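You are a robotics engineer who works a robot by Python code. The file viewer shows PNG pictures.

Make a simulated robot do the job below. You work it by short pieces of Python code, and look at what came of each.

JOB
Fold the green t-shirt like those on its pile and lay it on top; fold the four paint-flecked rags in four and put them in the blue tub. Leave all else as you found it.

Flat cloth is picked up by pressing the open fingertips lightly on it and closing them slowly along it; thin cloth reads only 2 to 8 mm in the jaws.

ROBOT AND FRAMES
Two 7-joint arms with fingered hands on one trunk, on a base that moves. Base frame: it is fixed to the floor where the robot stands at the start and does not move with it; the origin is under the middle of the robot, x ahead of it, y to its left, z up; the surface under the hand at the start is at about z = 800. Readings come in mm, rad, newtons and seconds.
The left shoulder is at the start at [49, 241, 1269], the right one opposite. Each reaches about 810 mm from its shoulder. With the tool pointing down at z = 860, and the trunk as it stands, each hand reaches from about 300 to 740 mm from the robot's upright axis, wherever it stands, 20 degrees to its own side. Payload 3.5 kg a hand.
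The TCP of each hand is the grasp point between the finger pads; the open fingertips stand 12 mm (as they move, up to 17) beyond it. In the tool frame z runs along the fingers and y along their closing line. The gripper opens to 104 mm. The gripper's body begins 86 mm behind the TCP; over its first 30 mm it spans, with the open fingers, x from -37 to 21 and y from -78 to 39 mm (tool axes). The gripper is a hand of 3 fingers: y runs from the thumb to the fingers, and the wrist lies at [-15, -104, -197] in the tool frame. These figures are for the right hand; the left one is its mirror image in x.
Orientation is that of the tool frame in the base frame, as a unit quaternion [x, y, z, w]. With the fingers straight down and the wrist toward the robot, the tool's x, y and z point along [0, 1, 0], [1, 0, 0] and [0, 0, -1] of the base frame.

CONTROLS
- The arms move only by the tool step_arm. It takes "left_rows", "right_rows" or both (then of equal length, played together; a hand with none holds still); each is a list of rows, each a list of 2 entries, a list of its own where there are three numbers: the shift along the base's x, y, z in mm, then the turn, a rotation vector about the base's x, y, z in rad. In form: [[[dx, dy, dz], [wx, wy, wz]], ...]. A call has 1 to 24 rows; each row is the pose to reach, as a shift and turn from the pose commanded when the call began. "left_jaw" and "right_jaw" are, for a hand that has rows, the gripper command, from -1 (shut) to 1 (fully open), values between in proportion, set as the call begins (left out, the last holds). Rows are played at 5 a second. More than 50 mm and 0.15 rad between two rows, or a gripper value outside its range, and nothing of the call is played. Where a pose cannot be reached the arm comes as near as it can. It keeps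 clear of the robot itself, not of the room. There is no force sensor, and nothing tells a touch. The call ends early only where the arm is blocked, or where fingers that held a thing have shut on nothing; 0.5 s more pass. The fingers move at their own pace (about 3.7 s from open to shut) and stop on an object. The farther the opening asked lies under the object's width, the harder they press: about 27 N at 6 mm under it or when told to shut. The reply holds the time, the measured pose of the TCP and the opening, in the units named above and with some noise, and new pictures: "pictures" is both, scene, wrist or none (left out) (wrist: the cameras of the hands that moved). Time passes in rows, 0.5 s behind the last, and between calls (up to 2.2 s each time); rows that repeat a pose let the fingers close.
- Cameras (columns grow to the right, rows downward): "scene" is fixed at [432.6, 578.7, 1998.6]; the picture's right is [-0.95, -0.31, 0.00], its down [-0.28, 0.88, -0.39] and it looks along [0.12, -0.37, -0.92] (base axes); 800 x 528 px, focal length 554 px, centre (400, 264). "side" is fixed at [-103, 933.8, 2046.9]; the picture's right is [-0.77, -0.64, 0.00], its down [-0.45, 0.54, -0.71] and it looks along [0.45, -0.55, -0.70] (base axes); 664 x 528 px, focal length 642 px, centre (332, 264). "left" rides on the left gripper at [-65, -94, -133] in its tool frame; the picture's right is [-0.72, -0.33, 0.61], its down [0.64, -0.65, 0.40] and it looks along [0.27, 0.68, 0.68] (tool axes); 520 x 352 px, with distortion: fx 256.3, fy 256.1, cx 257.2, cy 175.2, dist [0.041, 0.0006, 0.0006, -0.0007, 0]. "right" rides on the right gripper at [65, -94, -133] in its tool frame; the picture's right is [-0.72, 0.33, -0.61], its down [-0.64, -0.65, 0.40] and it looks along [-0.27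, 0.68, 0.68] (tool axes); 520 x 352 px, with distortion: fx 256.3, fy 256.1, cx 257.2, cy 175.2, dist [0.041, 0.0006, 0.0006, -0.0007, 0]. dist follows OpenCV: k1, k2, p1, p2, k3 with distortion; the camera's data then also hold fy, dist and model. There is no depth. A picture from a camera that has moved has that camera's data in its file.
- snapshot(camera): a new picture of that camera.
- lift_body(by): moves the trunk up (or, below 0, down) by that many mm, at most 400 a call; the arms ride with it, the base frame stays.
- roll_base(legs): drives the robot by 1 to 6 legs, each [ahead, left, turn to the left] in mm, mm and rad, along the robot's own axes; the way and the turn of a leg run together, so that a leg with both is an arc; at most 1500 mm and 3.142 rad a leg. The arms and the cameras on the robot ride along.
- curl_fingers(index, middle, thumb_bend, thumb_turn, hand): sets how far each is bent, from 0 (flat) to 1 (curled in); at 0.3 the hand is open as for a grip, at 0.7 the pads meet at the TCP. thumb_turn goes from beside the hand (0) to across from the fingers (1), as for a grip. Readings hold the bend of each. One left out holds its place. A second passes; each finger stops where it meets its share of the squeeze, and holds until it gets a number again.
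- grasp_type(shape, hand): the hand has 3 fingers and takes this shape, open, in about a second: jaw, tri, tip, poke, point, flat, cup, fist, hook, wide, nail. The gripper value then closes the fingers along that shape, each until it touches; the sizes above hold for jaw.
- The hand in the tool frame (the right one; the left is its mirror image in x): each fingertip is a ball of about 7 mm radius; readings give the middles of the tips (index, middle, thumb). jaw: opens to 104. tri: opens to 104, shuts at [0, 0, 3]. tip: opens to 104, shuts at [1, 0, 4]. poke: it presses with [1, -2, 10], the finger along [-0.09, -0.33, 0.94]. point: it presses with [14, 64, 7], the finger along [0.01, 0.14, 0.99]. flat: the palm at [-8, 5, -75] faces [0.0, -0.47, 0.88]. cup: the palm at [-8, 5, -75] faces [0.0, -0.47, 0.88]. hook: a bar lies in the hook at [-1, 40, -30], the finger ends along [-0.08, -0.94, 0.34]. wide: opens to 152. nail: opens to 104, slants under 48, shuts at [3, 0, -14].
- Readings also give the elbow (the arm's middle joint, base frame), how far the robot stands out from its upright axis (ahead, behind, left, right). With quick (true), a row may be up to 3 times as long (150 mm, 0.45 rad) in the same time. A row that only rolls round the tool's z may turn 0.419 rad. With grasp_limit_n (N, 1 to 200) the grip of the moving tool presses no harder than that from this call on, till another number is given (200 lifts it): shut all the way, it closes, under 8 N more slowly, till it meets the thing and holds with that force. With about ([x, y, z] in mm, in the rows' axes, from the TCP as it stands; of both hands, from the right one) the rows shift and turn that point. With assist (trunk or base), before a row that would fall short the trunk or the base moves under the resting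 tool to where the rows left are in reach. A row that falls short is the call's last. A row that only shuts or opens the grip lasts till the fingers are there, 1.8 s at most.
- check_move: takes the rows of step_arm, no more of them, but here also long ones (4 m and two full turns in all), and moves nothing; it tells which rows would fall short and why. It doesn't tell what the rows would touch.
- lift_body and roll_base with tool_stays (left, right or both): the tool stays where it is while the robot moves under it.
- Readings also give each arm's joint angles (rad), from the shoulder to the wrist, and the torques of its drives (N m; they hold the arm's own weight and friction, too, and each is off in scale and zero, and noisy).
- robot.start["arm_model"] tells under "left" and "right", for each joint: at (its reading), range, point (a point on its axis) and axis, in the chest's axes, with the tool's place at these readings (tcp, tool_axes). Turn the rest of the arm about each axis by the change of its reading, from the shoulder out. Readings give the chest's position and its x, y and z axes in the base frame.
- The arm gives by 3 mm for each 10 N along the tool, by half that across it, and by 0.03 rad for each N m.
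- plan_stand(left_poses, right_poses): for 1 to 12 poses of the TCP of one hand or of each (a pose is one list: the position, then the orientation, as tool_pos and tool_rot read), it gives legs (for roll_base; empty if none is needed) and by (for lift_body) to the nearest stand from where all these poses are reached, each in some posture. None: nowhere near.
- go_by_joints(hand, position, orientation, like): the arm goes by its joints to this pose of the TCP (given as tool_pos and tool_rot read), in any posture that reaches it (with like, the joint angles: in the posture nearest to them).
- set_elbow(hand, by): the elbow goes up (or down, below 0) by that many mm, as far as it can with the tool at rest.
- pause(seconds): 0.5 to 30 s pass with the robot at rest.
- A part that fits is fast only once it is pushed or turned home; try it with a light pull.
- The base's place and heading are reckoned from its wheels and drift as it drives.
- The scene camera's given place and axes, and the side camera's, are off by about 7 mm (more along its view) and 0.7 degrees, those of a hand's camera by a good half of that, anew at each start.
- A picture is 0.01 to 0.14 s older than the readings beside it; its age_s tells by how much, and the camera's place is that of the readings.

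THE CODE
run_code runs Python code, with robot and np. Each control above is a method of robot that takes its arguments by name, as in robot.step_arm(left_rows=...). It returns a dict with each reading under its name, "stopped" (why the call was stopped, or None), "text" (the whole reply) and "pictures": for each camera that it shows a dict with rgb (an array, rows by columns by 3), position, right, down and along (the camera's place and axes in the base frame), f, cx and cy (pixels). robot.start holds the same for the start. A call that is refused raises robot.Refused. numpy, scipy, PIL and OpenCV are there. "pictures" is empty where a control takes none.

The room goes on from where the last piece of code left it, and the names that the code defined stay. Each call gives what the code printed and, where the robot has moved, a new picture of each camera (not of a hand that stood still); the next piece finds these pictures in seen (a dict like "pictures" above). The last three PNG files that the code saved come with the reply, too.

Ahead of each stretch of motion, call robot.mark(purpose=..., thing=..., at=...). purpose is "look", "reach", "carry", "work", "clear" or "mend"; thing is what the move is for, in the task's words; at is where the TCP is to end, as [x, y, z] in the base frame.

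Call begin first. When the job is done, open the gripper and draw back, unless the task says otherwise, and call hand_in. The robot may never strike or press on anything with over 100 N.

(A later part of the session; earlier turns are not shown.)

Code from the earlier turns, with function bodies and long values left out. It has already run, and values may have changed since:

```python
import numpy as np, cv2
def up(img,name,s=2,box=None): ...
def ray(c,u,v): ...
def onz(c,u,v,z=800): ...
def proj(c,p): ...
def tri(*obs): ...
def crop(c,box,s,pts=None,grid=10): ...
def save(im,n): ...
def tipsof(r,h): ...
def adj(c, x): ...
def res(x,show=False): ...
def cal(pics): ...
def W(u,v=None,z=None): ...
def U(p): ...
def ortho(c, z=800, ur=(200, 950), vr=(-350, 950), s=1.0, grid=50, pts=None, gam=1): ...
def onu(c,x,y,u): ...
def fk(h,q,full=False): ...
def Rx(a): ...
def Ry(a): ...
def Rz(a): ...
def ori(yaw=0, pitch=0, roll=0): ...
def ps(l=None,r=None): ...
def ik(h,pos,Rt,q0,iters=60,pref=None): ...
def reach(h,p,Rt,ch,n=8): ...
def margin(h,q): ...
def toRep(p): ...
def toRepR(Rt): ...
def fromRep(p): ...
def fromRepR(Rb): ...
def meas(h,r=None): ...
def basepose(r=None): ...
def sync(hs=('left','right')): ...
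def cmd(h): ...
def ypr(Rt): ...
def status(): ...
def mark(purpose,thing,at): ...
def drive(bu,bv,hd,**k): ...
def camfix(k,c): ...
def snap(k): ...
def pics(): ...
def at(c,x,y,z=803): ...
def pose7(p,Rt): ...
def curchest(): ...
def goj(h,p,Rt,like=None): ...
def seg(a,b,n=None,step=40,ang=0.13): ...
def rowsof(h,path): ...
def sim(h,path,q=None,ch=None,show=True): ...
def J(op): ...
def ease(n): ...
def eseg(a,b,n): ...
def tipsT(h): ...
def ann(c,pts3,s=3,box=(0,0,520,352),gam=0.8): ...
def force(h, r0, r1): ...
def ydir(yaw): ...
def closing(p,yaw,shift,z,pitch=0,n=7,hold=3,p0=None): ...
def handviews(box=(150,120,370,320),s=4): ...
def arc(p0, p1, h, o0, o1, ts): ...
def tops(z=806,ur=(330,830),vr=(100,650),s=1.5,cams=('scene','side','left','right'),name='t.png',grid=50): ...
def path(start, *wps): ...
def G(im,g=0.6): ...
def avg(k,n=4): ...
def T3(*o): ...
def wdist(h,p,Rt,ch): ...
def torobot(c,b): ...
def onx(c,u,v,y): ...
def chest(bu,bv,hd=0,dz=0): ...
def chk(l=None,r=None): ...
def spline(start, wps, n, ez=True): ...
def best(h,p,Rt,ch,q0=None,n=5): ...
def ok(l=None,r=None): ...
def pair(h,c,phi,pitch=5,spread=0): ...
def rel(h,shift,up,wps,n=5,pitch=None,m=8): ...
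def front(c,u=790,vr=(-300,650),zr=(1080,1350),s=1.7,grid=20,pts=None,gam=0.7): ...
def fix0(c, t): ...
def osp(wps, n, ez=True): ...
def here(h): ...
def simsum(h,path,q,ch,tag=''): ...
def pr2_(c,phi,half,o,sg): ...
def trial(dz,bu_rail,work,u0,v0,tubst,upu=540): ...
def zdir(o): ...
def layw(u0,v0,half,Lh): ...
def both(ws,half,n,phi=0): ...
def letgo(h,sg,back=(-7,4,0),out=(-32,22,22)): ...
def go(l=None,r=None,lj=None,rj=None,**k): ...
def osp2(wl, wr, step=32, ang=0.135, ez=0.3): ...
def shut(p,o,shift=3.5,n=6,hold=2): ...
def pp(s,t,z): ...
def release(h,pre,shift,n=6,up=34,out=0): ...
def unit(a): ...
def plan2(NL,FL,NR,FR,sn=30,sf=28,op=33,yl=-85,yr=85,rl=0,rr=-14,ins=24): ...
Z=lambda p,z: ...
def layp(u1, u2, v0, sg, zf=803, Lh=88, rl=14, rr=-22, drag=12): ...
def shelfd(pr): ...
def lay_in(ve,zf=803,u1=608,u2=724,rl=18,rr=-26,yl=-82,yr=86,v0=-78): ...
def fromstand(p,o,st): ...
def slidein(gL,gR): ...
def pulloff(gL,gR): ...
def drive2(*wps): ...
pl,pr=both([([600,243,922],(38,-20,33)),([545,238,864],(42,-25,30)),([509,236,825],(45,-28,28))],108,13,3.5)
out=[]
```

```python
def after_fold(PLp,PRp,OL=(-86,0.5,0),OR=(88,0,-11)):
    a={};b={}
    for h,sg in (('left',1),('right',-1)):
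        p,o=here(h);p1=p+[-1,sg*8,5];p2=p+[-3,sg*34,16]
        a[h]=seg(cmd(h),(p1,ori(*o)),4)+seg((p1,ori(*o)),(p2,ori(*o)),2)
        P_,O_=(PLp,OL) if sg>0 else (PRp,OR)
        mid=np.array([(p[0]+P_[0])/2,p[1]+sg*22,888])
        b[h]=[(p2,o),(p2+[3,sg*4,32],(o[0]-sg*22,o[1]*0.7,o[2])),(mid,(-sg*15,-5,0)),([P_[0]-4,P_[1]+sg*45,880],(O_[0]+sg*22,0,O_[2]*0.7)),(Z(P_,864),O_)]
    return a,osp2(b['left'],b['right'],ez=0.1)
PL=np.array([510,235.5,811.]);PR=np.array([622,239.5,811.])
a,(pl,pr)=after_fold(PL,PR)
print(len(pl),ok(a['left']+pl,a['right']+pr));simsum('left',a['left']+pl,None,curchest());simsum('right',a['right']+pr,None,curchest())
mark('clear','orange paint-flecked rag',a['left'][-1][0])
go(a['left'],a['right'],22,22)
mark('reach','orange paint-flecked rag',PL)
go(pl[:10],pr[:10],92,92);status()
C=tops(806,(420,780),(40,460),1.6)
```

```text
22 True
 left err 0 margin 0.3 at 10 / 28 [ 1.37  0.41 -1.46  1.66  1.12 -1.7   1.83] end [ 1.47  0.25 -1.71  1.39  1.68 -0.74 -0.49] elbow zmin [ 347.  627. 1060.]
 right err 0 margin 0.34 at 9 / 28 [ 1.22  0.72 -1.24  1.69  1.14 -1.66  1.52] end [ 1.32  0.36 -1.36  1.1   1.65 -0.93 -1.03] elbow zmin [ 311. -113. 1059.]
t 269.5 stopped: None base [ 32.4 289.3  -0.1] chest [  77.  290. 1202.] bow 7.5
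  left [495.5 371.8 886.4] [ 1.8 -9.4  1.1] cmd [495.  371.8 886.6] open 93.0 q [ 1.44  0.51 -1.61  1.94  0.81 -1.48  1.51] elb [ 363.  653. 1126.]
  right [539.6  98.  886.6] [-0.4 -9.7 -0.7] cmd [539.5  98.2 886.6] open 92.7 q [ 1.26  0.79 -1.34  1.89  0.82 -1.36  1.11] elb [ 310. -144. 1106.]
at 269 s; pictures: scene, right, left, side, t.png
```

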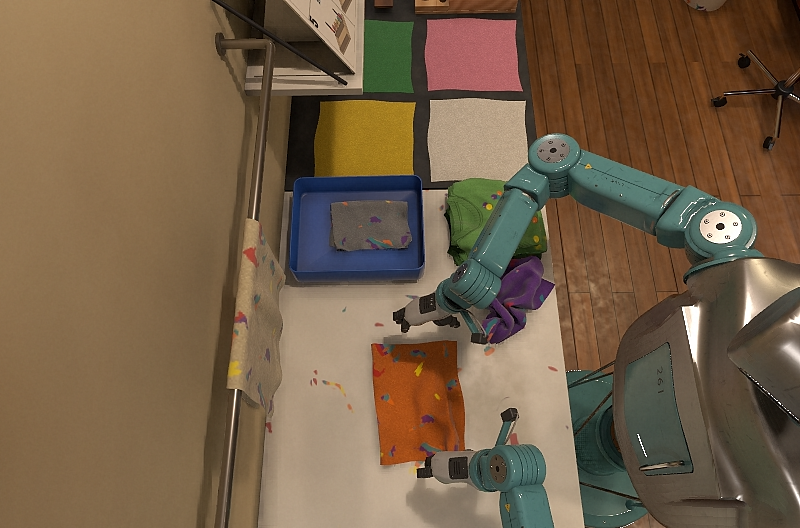

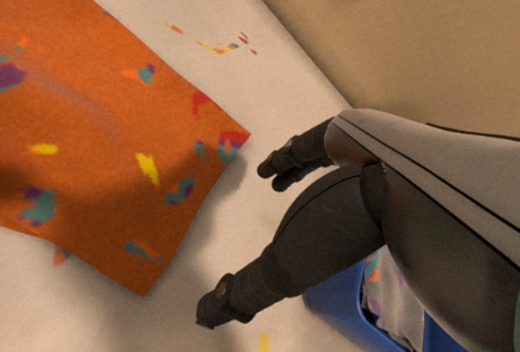

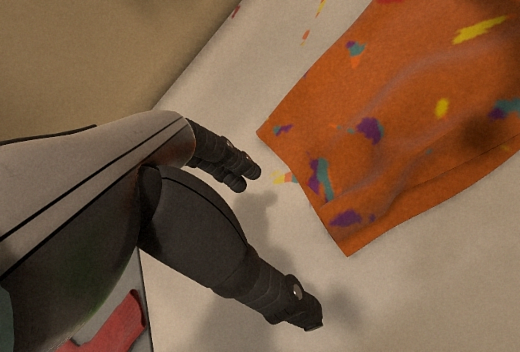

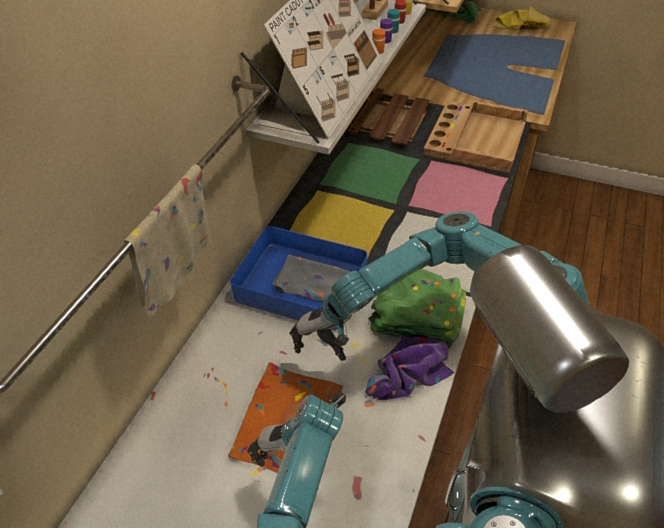

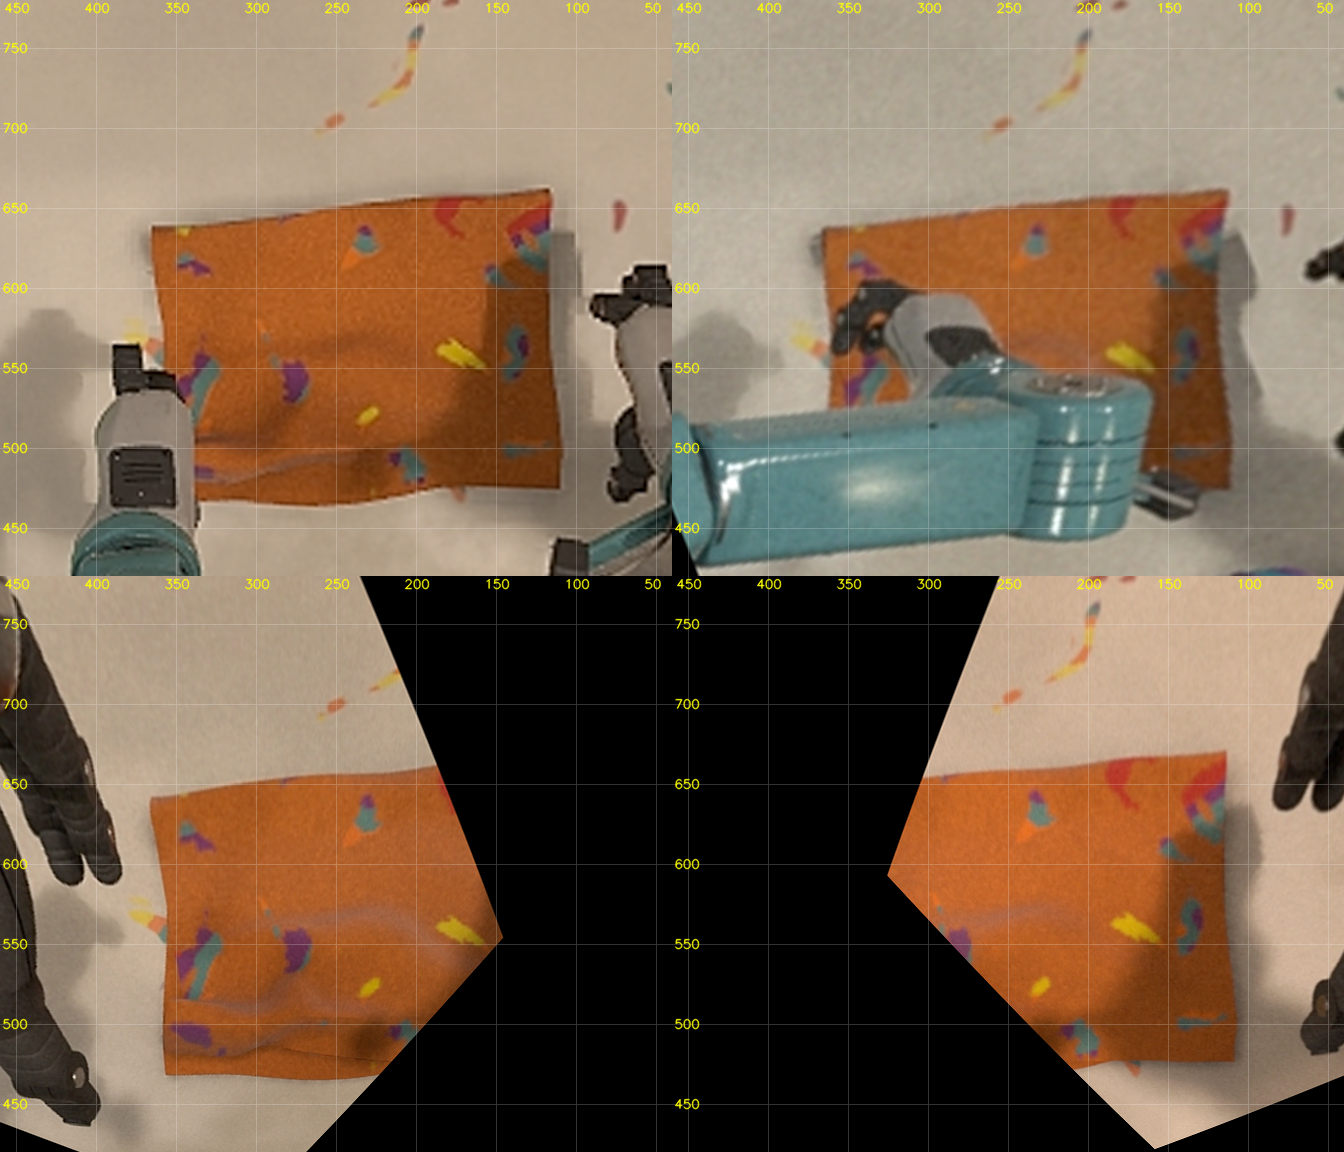

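```python
OL=(-86,0.5,0);OR=(88,0,-11)
PL=np.array([508,234.5,811.]);PR=np.array([622,239.5,811.])
def down(pa,P_,O_): return pa+path(pa[-1],(Z(P_,822),ori(*O_),3),(P_,ori(*O_),2))
pl2=down(pl[10:],PL,OL);pr2=down(pr[10:],PR,OR)
go(pl2,pr2);status();print(tipsT('left').round(1),tipsT('right').round(1))
mark('work','orange paint-flecked rag',PL)
go([pl2[-1]]*18,[pr2[-1]]*18,0,0)
status()
C=tops(804,(420,780),(40,460),1.6)
save(G(np.hstack([crop(C['left'],(130,90,450,352),2.6,grid=0),crop(C['right'],(30,90,350,352),2.6,grid=0)]),0.65),'h.png')
```

```text
t 273.2 stopped: None base [ 32.4 289.3  -0.1] chest [  76.  290. 1202.] bow 7.4
  left [508.1 233.9 811.9] [-86.2   0.8  -0.2] cmd [508.  234.5 811. ] open 92.7 q [ 1.34  0.21 -1.69  1.27  1.66 -0.7  -0.6 ] elb [ 376.  569. 1092.]
  right [621.6 239.5 813.2] [ 88.1  -0.1 -11.2] cmd [622.  239.5 811. ] open 92.8 q [ 1.24  0.3  -1.35  0.97  1.65 -0.87 -1.16] elb [ 365.  -11. 1072.]
[[505.4 180.9 808.1]
 [522.5 181.9 808.5]
 [504.  288.9 808.6]] [[618.8 291.3 808.4]
 [634.3 292.1 811.4]
 [620.4 185.7 810.6]]
t 281.4 stopped: None base [ 32.4 289.3  -0.1] chest [  76.  290. 1202.] bow 7.4
  left [509.2 233.2 813.5] [-86.3   0.6   0.2] cmd [508.  234.5 811. ] open 0.0 q [ 1.35  0.21 -1.69  1.28  1.65 -0.71 -0.59] elb [ 377.  568. 1093.]
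  right [621.4 240.2 815.1] [ 87.9  -0.2 -11.2] cmd [622.  239.5 811. ] open 0.0 q [ 1.24  0.3  -1.35  0.98  1.65 -0.87 -1.15] elb [ 366.  -11. 1073.]
at 282 s; pictures: scene, right, left, side, t.png, h.png
```

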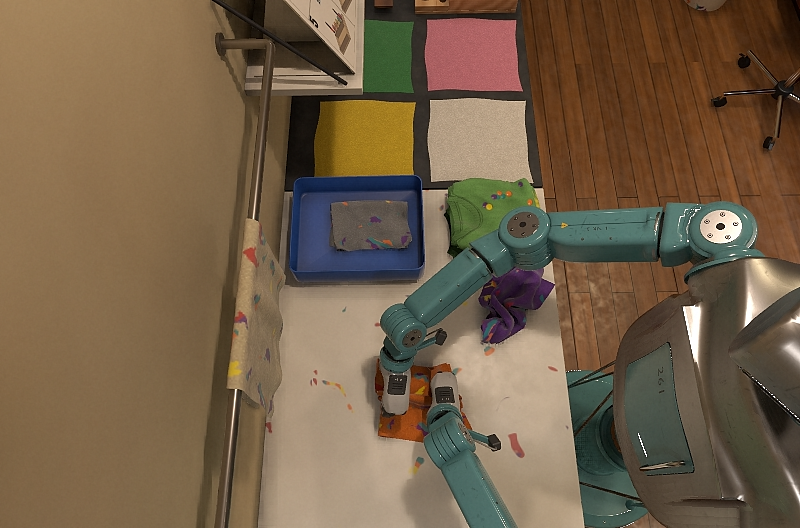

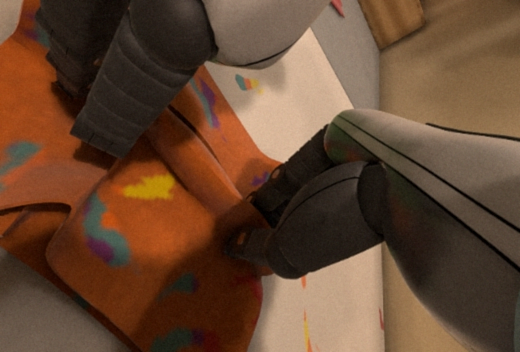

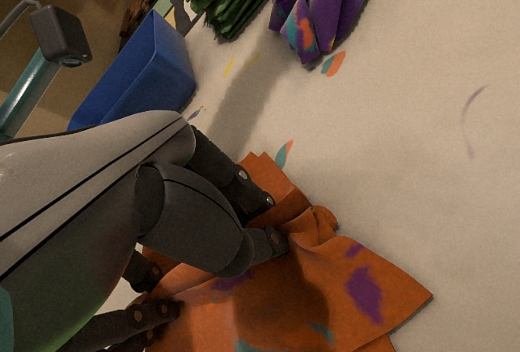

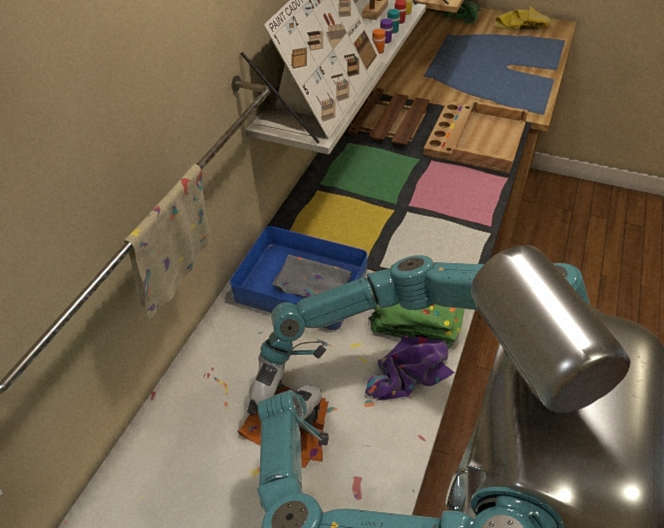

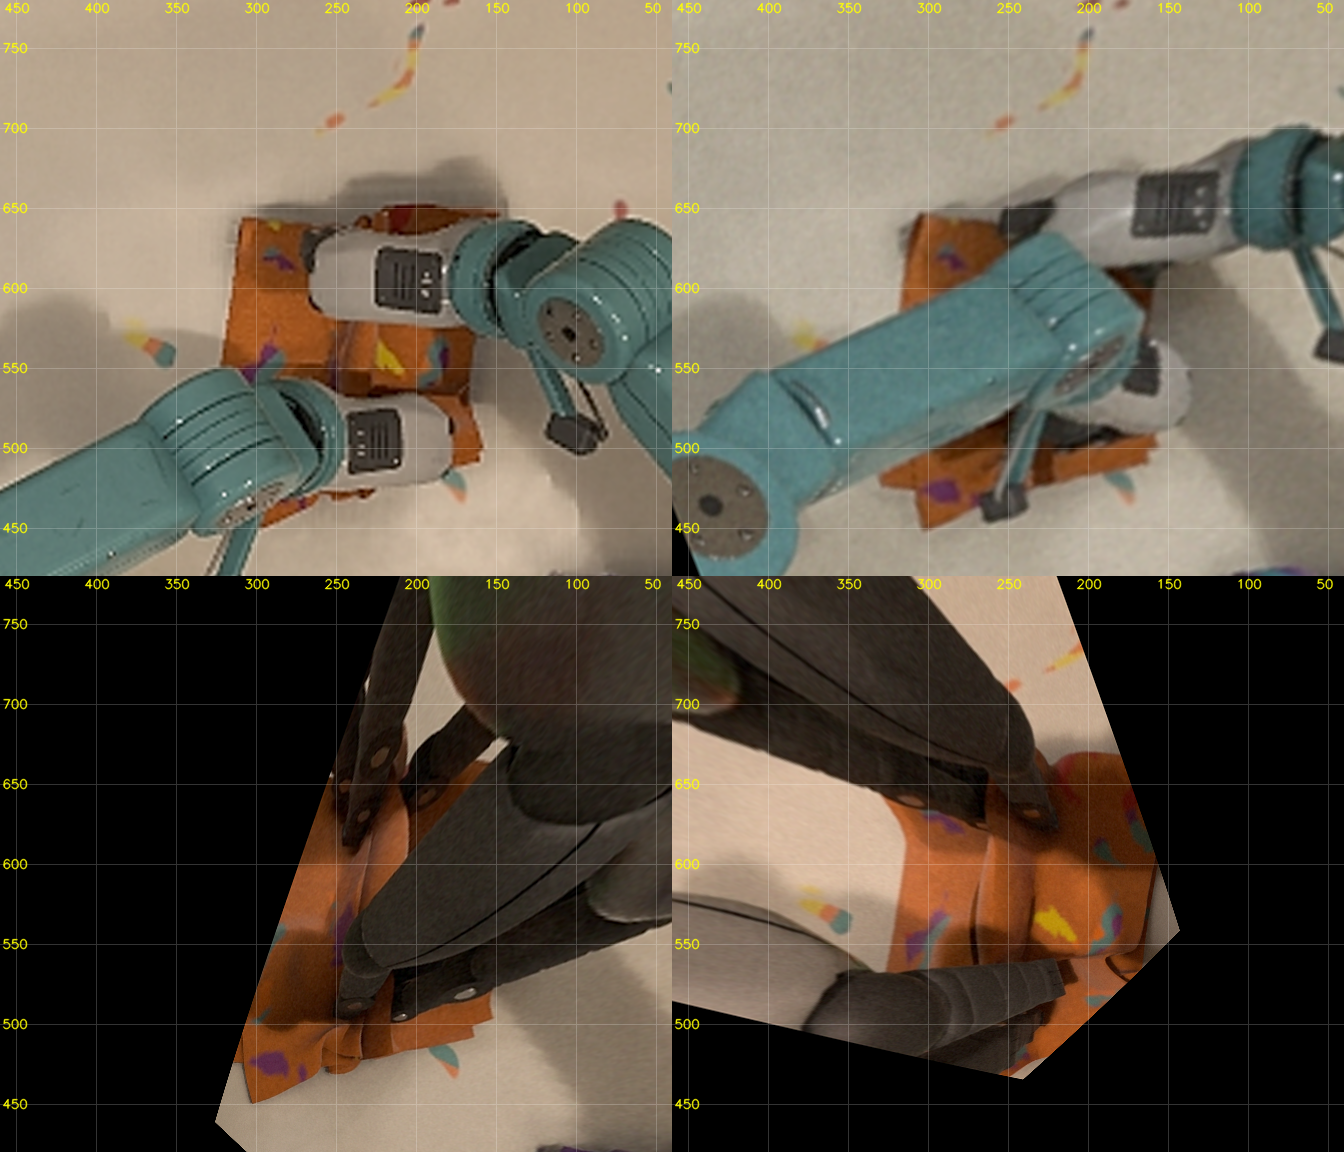

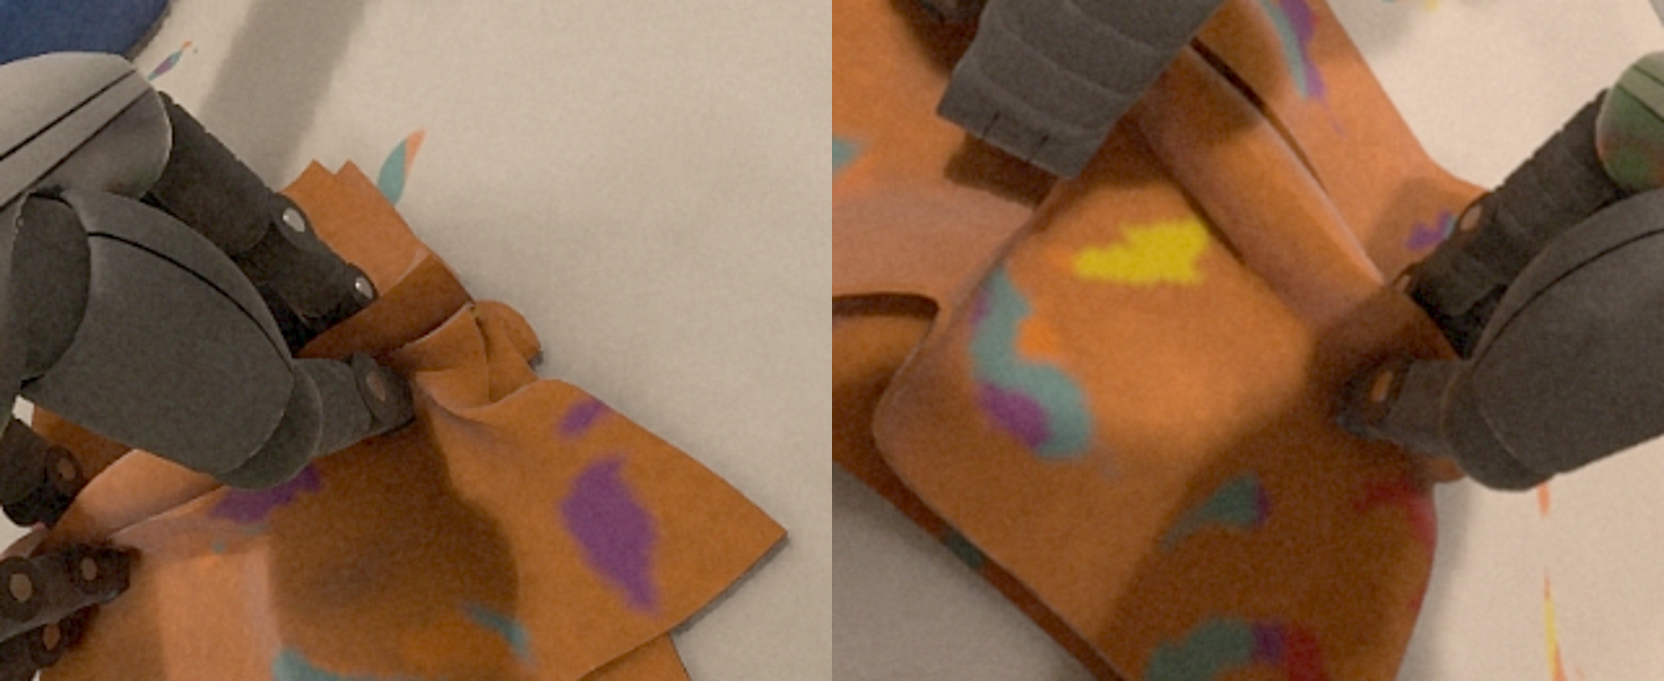

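```python
mark('mend','orange paint-flecked rag',PL)
go([(Z(PL,812),ori(*OL))]*18,[(Z(PR,812.5),ori(*OR))]*18,96,96)
go(seg(cmd('left'),(Z(PL,832),ori(*OL)),3),seg(cmd('right'),(Z(PR,834),ori(*OR)),3))
status()
C=tops(804,(420,780),(40,460),1.6)
save(G(np.hstack([crop(C['left'],(130,90,450,352),2.6,grid=0),crop(C['right'],(30,90,350,352),2.6,grid=0)]),0.65),'h.png')
```

```text
t 286.4 stopped: None base [ 32.4 289.3  -0.1] chest [  77.  290. 1202.] bow 7.5
  left [508.4 234.8 831.3] [-86.2   0.5  -0.1] cmd [508.  234.5 832. ] open 94.1 q [ 1.4   0.23 -1.71  1.33  1.66 -0.72 -0.55] elb [ 381.  574. 1107.]
  right [621.9 239.2 833.7] [ 88.   -0.2 -11.1] cmd [622.  239.5 834. ] open 95.1 q [ 1.27  0.33 -1.35  1.03  1.64 -0.9  -1.1 ] elb [ 368.  -19. 1081.]
at 286 s; pictures: scene, right, left, side, t.png, h.png
```

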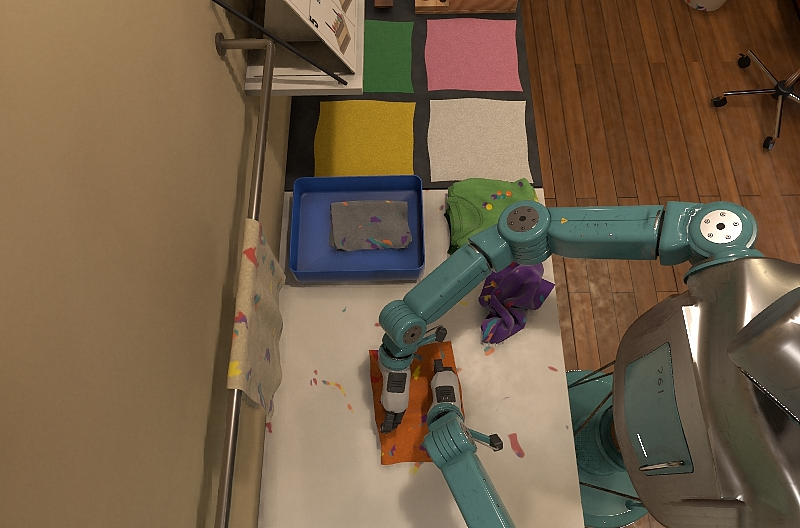

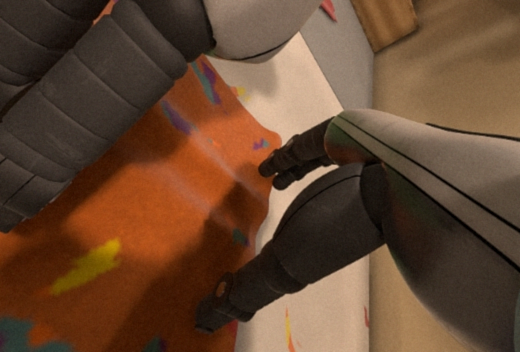

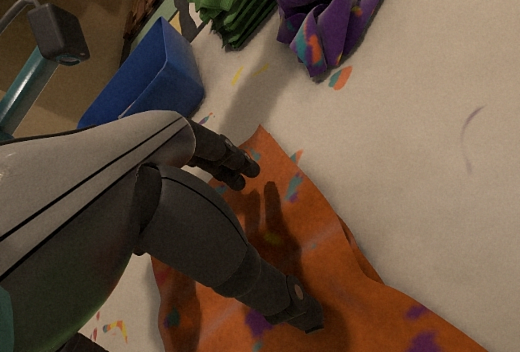

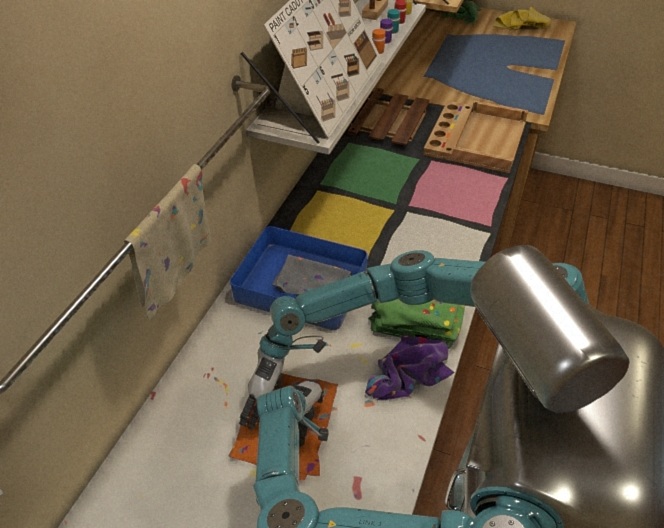

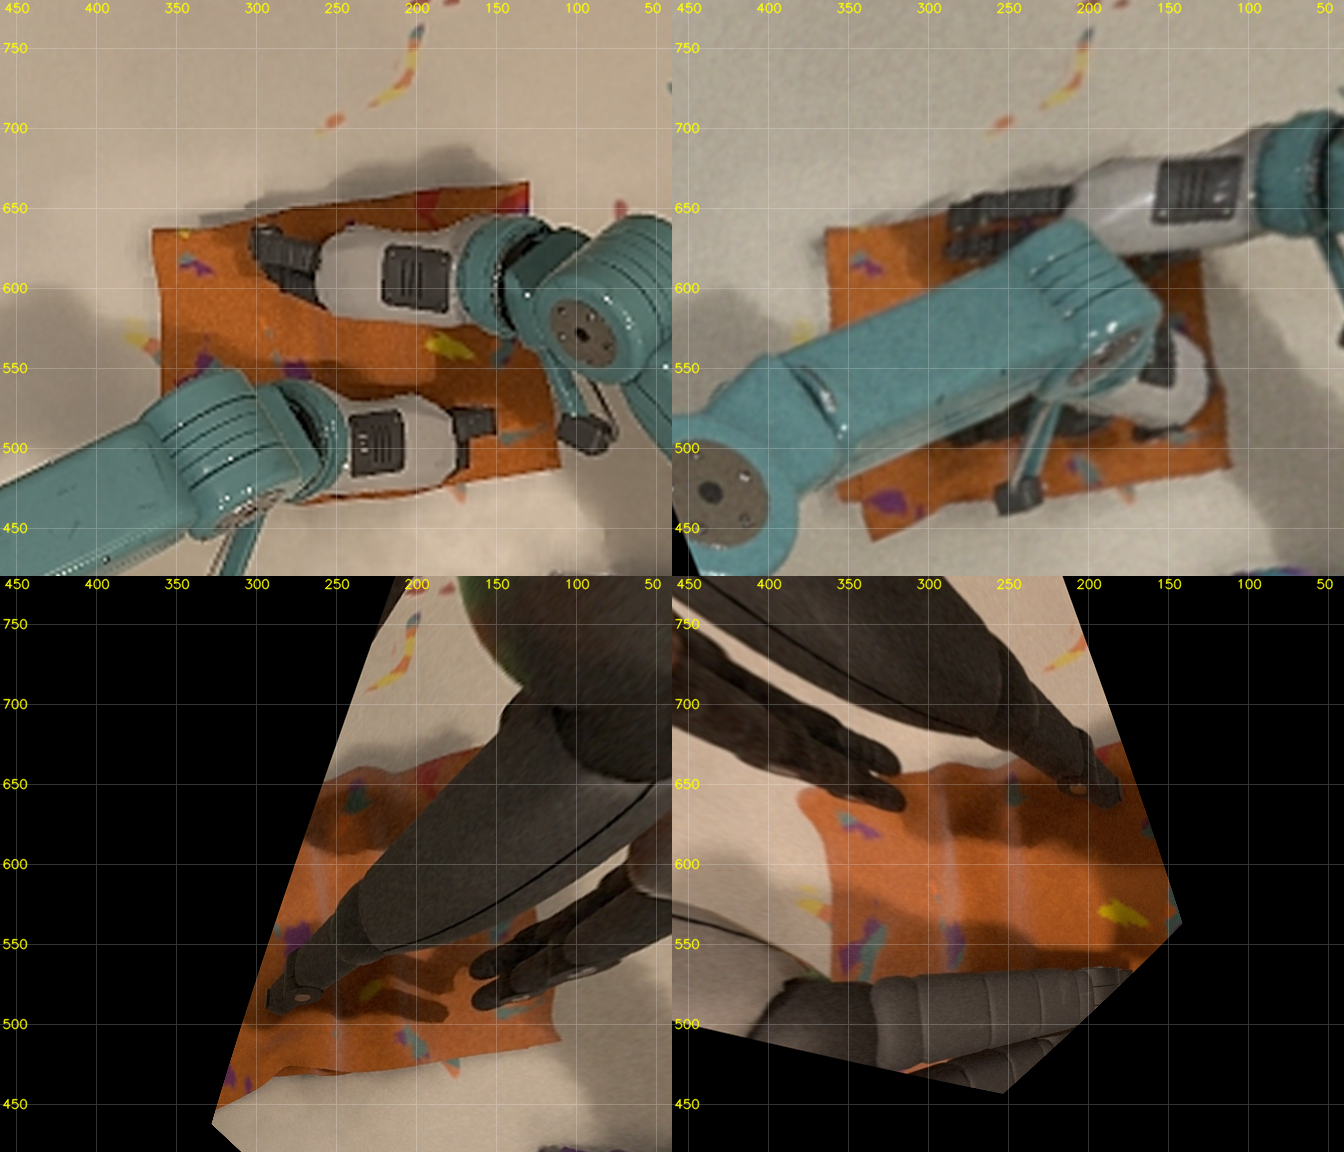

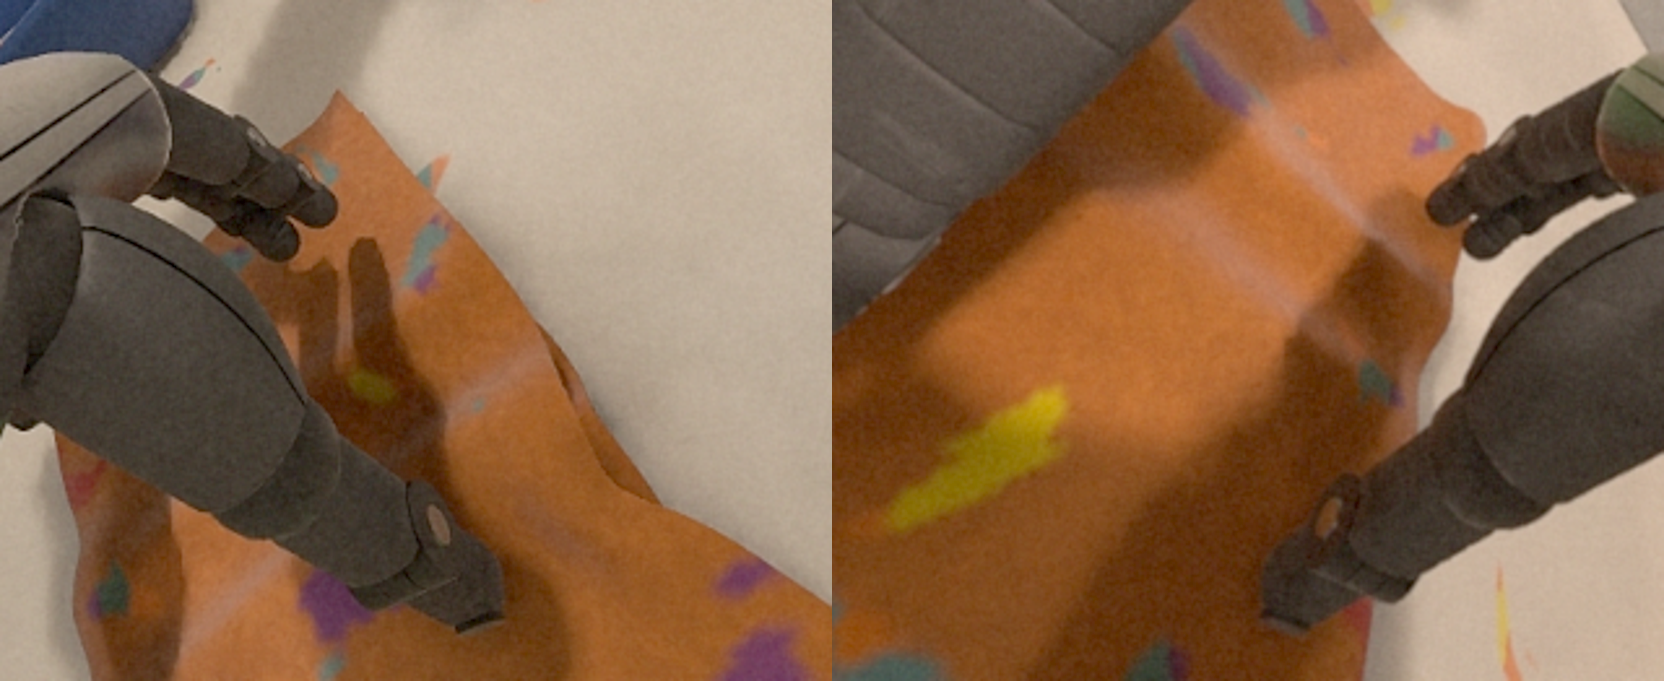

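```python
PL=np.array([506,236,811.]);PR=np.array([621,244,811.])
OL=(-85,0.5,0);OR=(89,0,-11)
pl=path(cmd('left'),(Z(PL,828),ori(*OL),5),(Z(PL,817),ori(*OL),1),(PL,ori(*OL),2));pr=path(cmd('right'),(Z(PR,830),ori(*OR),5),(Z(PR,818),ori(*OR),1),(PR,ori(*OR),2))
go(pl,pr,62,62);status();print(tipsT('left').round(1),tipsT('right').round(1))
mark('work','orange paint-flecked rag',PL)
go([pl[-1]]*13,[pr[-1]]*13,0,0)
status()
C=tops(804,(420,780),(40,460),1.6)
save(G(np.hstack([crop(C['left'],(130,90,450,352),2.6,grid=0),crop(C['right'],(30,90,350,352),2.6,grid=0)]),0.65),'h.png')
```

```text
t 288.3 stopped: None base [ 32.4 289.3  -0.1] chest [  76.  290. 1202.] bow 7.5
  left [506.4 235.5 812.4] [-85.1   0.5   0. ] cmd [506. 236. 811.] open 61.3 q [ 1.36  0.22 -1.71  1.3   1.63 -0.68 -0.54] elb [ 377.  572. 1096.]
  right [620.6 244.2 813.6] [ 89.    0.1 -11.2] cmd [621. 244. 811.] open 62.0 q [ 1.23  0.28 -1.33  0.96  1.65 -0.89 -1.18] elb [ 365.   -7. 1071.]
[[503.8 196.9 809.5]
 [520.7 198.2 809. ]
 [503.9 274.4 809.4]] [[615.5 281.9 809. ]
 [633.2 281.8 811.8]
 [621.6 205.1 810.4]]
t 293.6 stopped: None base [ 32.4 289.3  -0.1] chest [  76.  290. 1202.] bow 7.5
  left [507.7 235.8 813.1] [-85.    0.5   0.2] cmd [506. 236. 811.] open 0.0 q [ 1.36  0.23 -1.71  1.3   1.63 -0.68 -0.54] elb [ 378.  571. 1096.]
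  right [620.6 243.9 814.4] [ 88.9  -0.  -11.4] cmd [621. 244. 811.] open 0.0 q [ 1.23  0.29 -1.33  0.97  1.64 -0.89 -1.17] elb [ 366.   -8. 1071.]
at 294 s; pictures: scene, right, left, side, t.png, h.png
```

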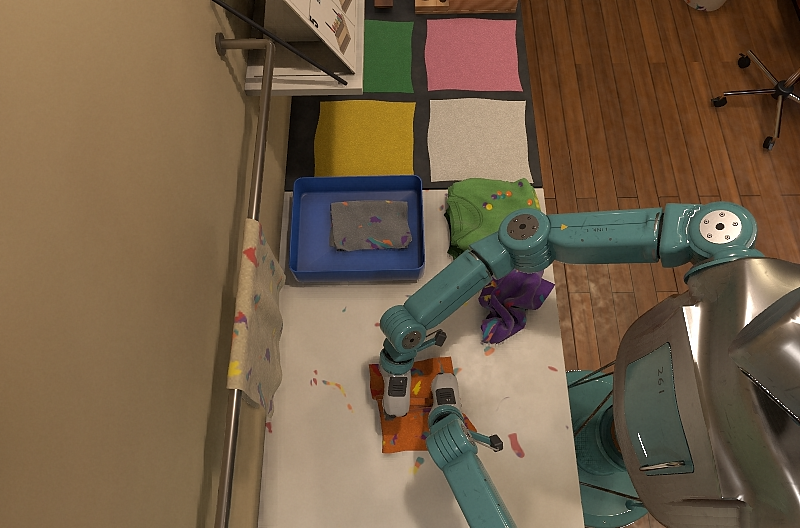

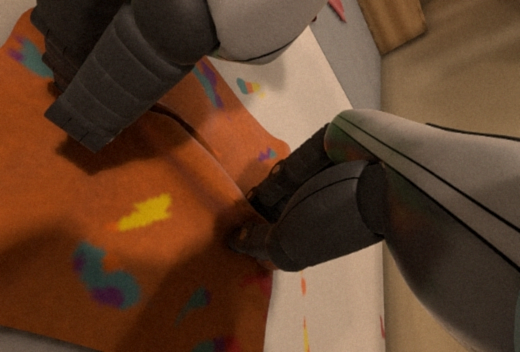

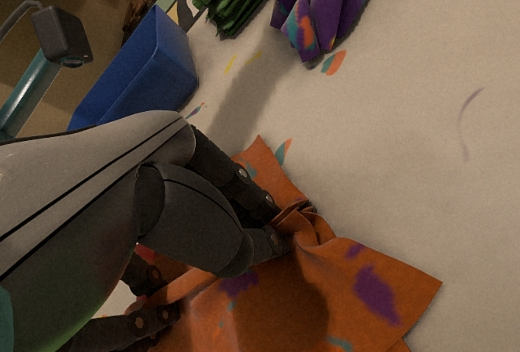

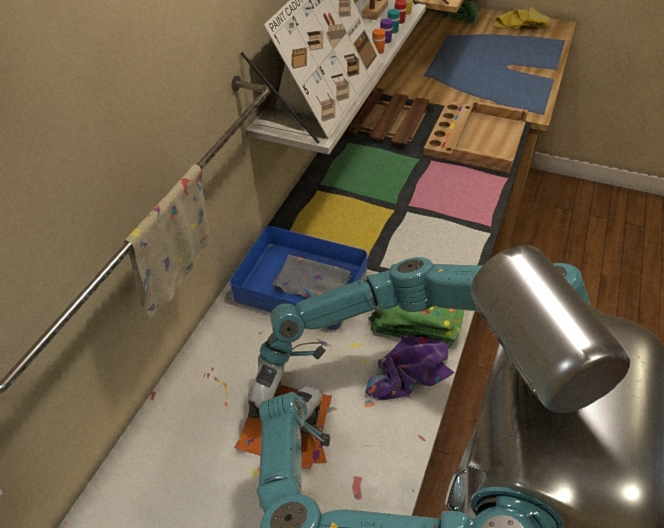

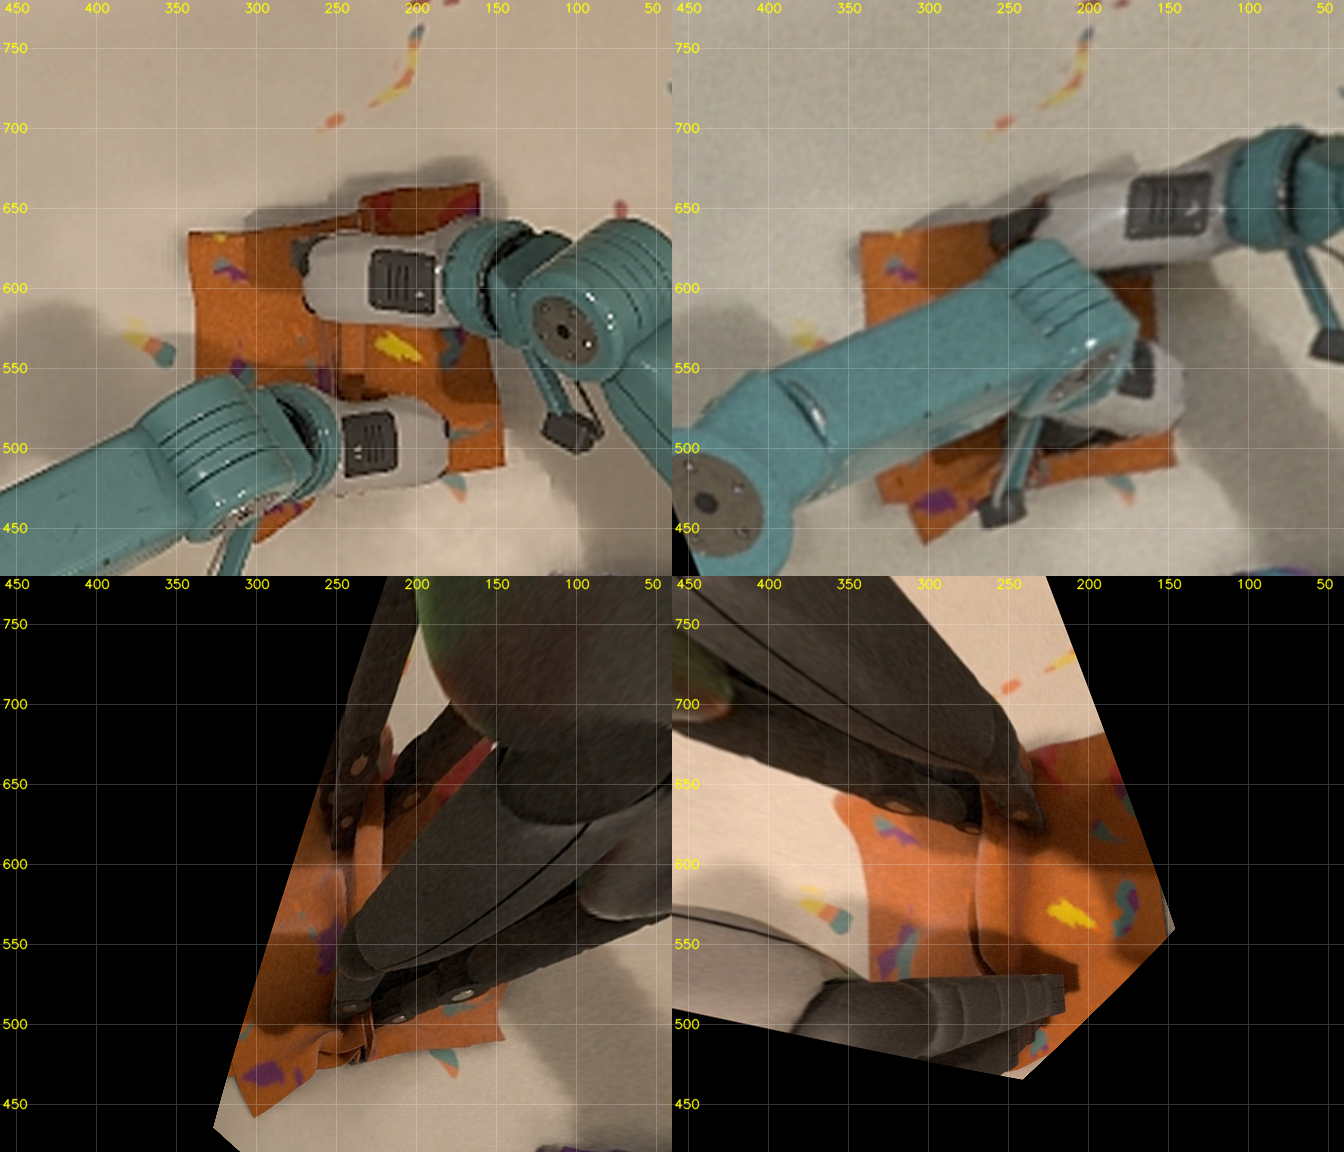

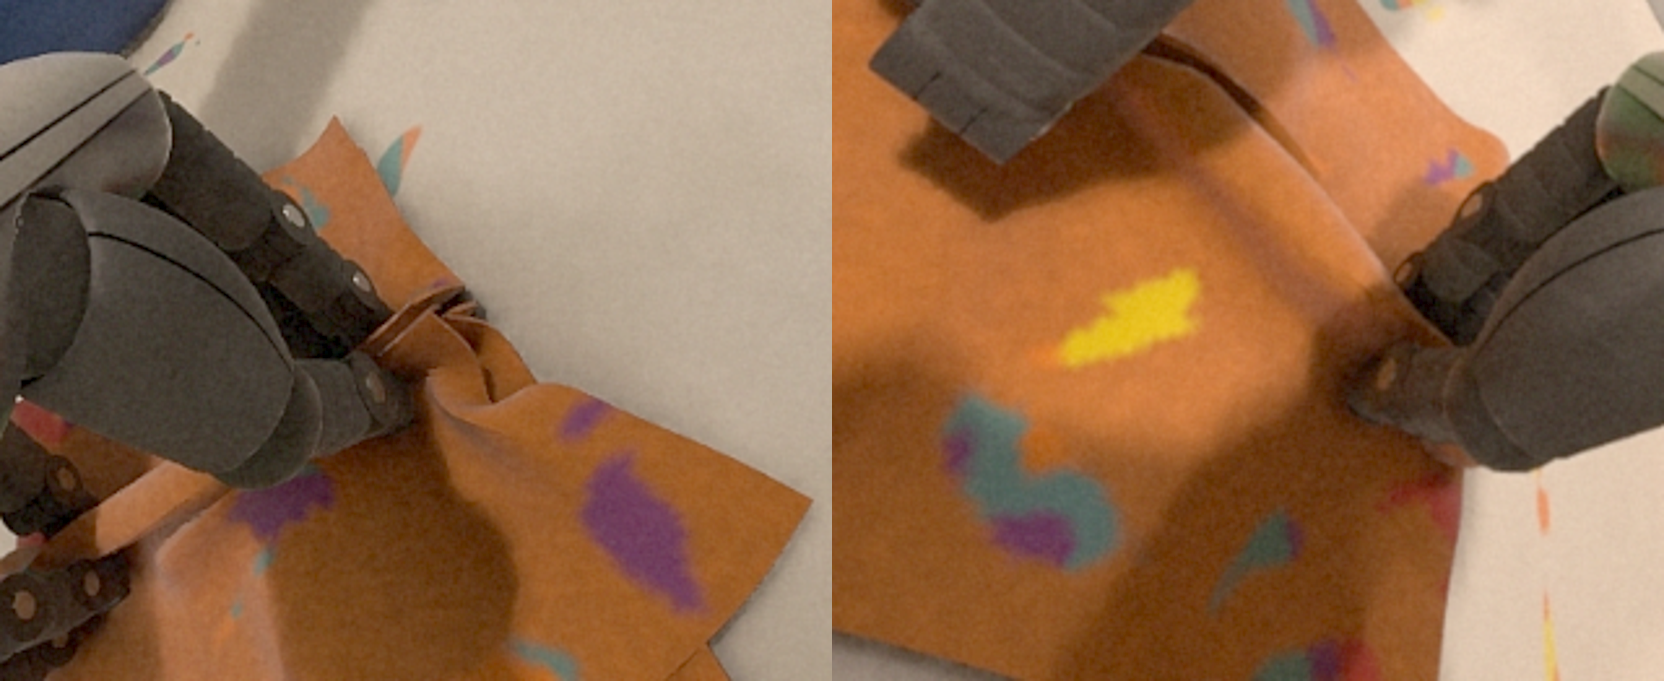

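```python
mark('carry','orange paint-flecked rag',Z(PL,925))
pl=eseg(cmd('left'),(Z(PL,925)+[0,3,0],ori(-86,0,5)),7);pr=eseg(cmd('right'),(Z(PR,925)+[1,-2,0],ori(88,0,-15)),7)
go(pl,pr)
status()
C={k:snap(k) for k in ('left','right','scene','side')}
save(G(np.hstack([crop(C['left'],(130,90,450,352),2.6,grid=20),crop(C['right'],(0,60,320,322),2.6,grid=20)]),0.65),'h.png')
save(G(np.hstack([crop(C['scene'],(340,320,500,500),4,grid=10),crop(C['side'],(190,310,370,490),4,grid=10)]),0.8),'s.png')
```

```text
t 295.5 stopped: None base [ 32.4 289.3  -0.1] chest [  77.  290. 1202.] bow 7.5
  left [507.1 238.8 924.9] [-85.9  -0.    4.8] cmd [506. 239. 925.] open 0.0 q [ 1.6   0.31 -1.69  1.57  1.57 -0.78 -0.3 ] elb [ 389.  597. 1166.]
  right [621.6 241.6 924.7] [ 88.   -0.1 -14.7] cmd [622. 242. 925.] open 0.0 q [ 1.41  0.42 -1.35  1.28  1.58 -0.96 -0.89] elb [ 374.  -47. 1123.]
at 296 s; pictures: scene, right, left, side, h.png, s.png
```

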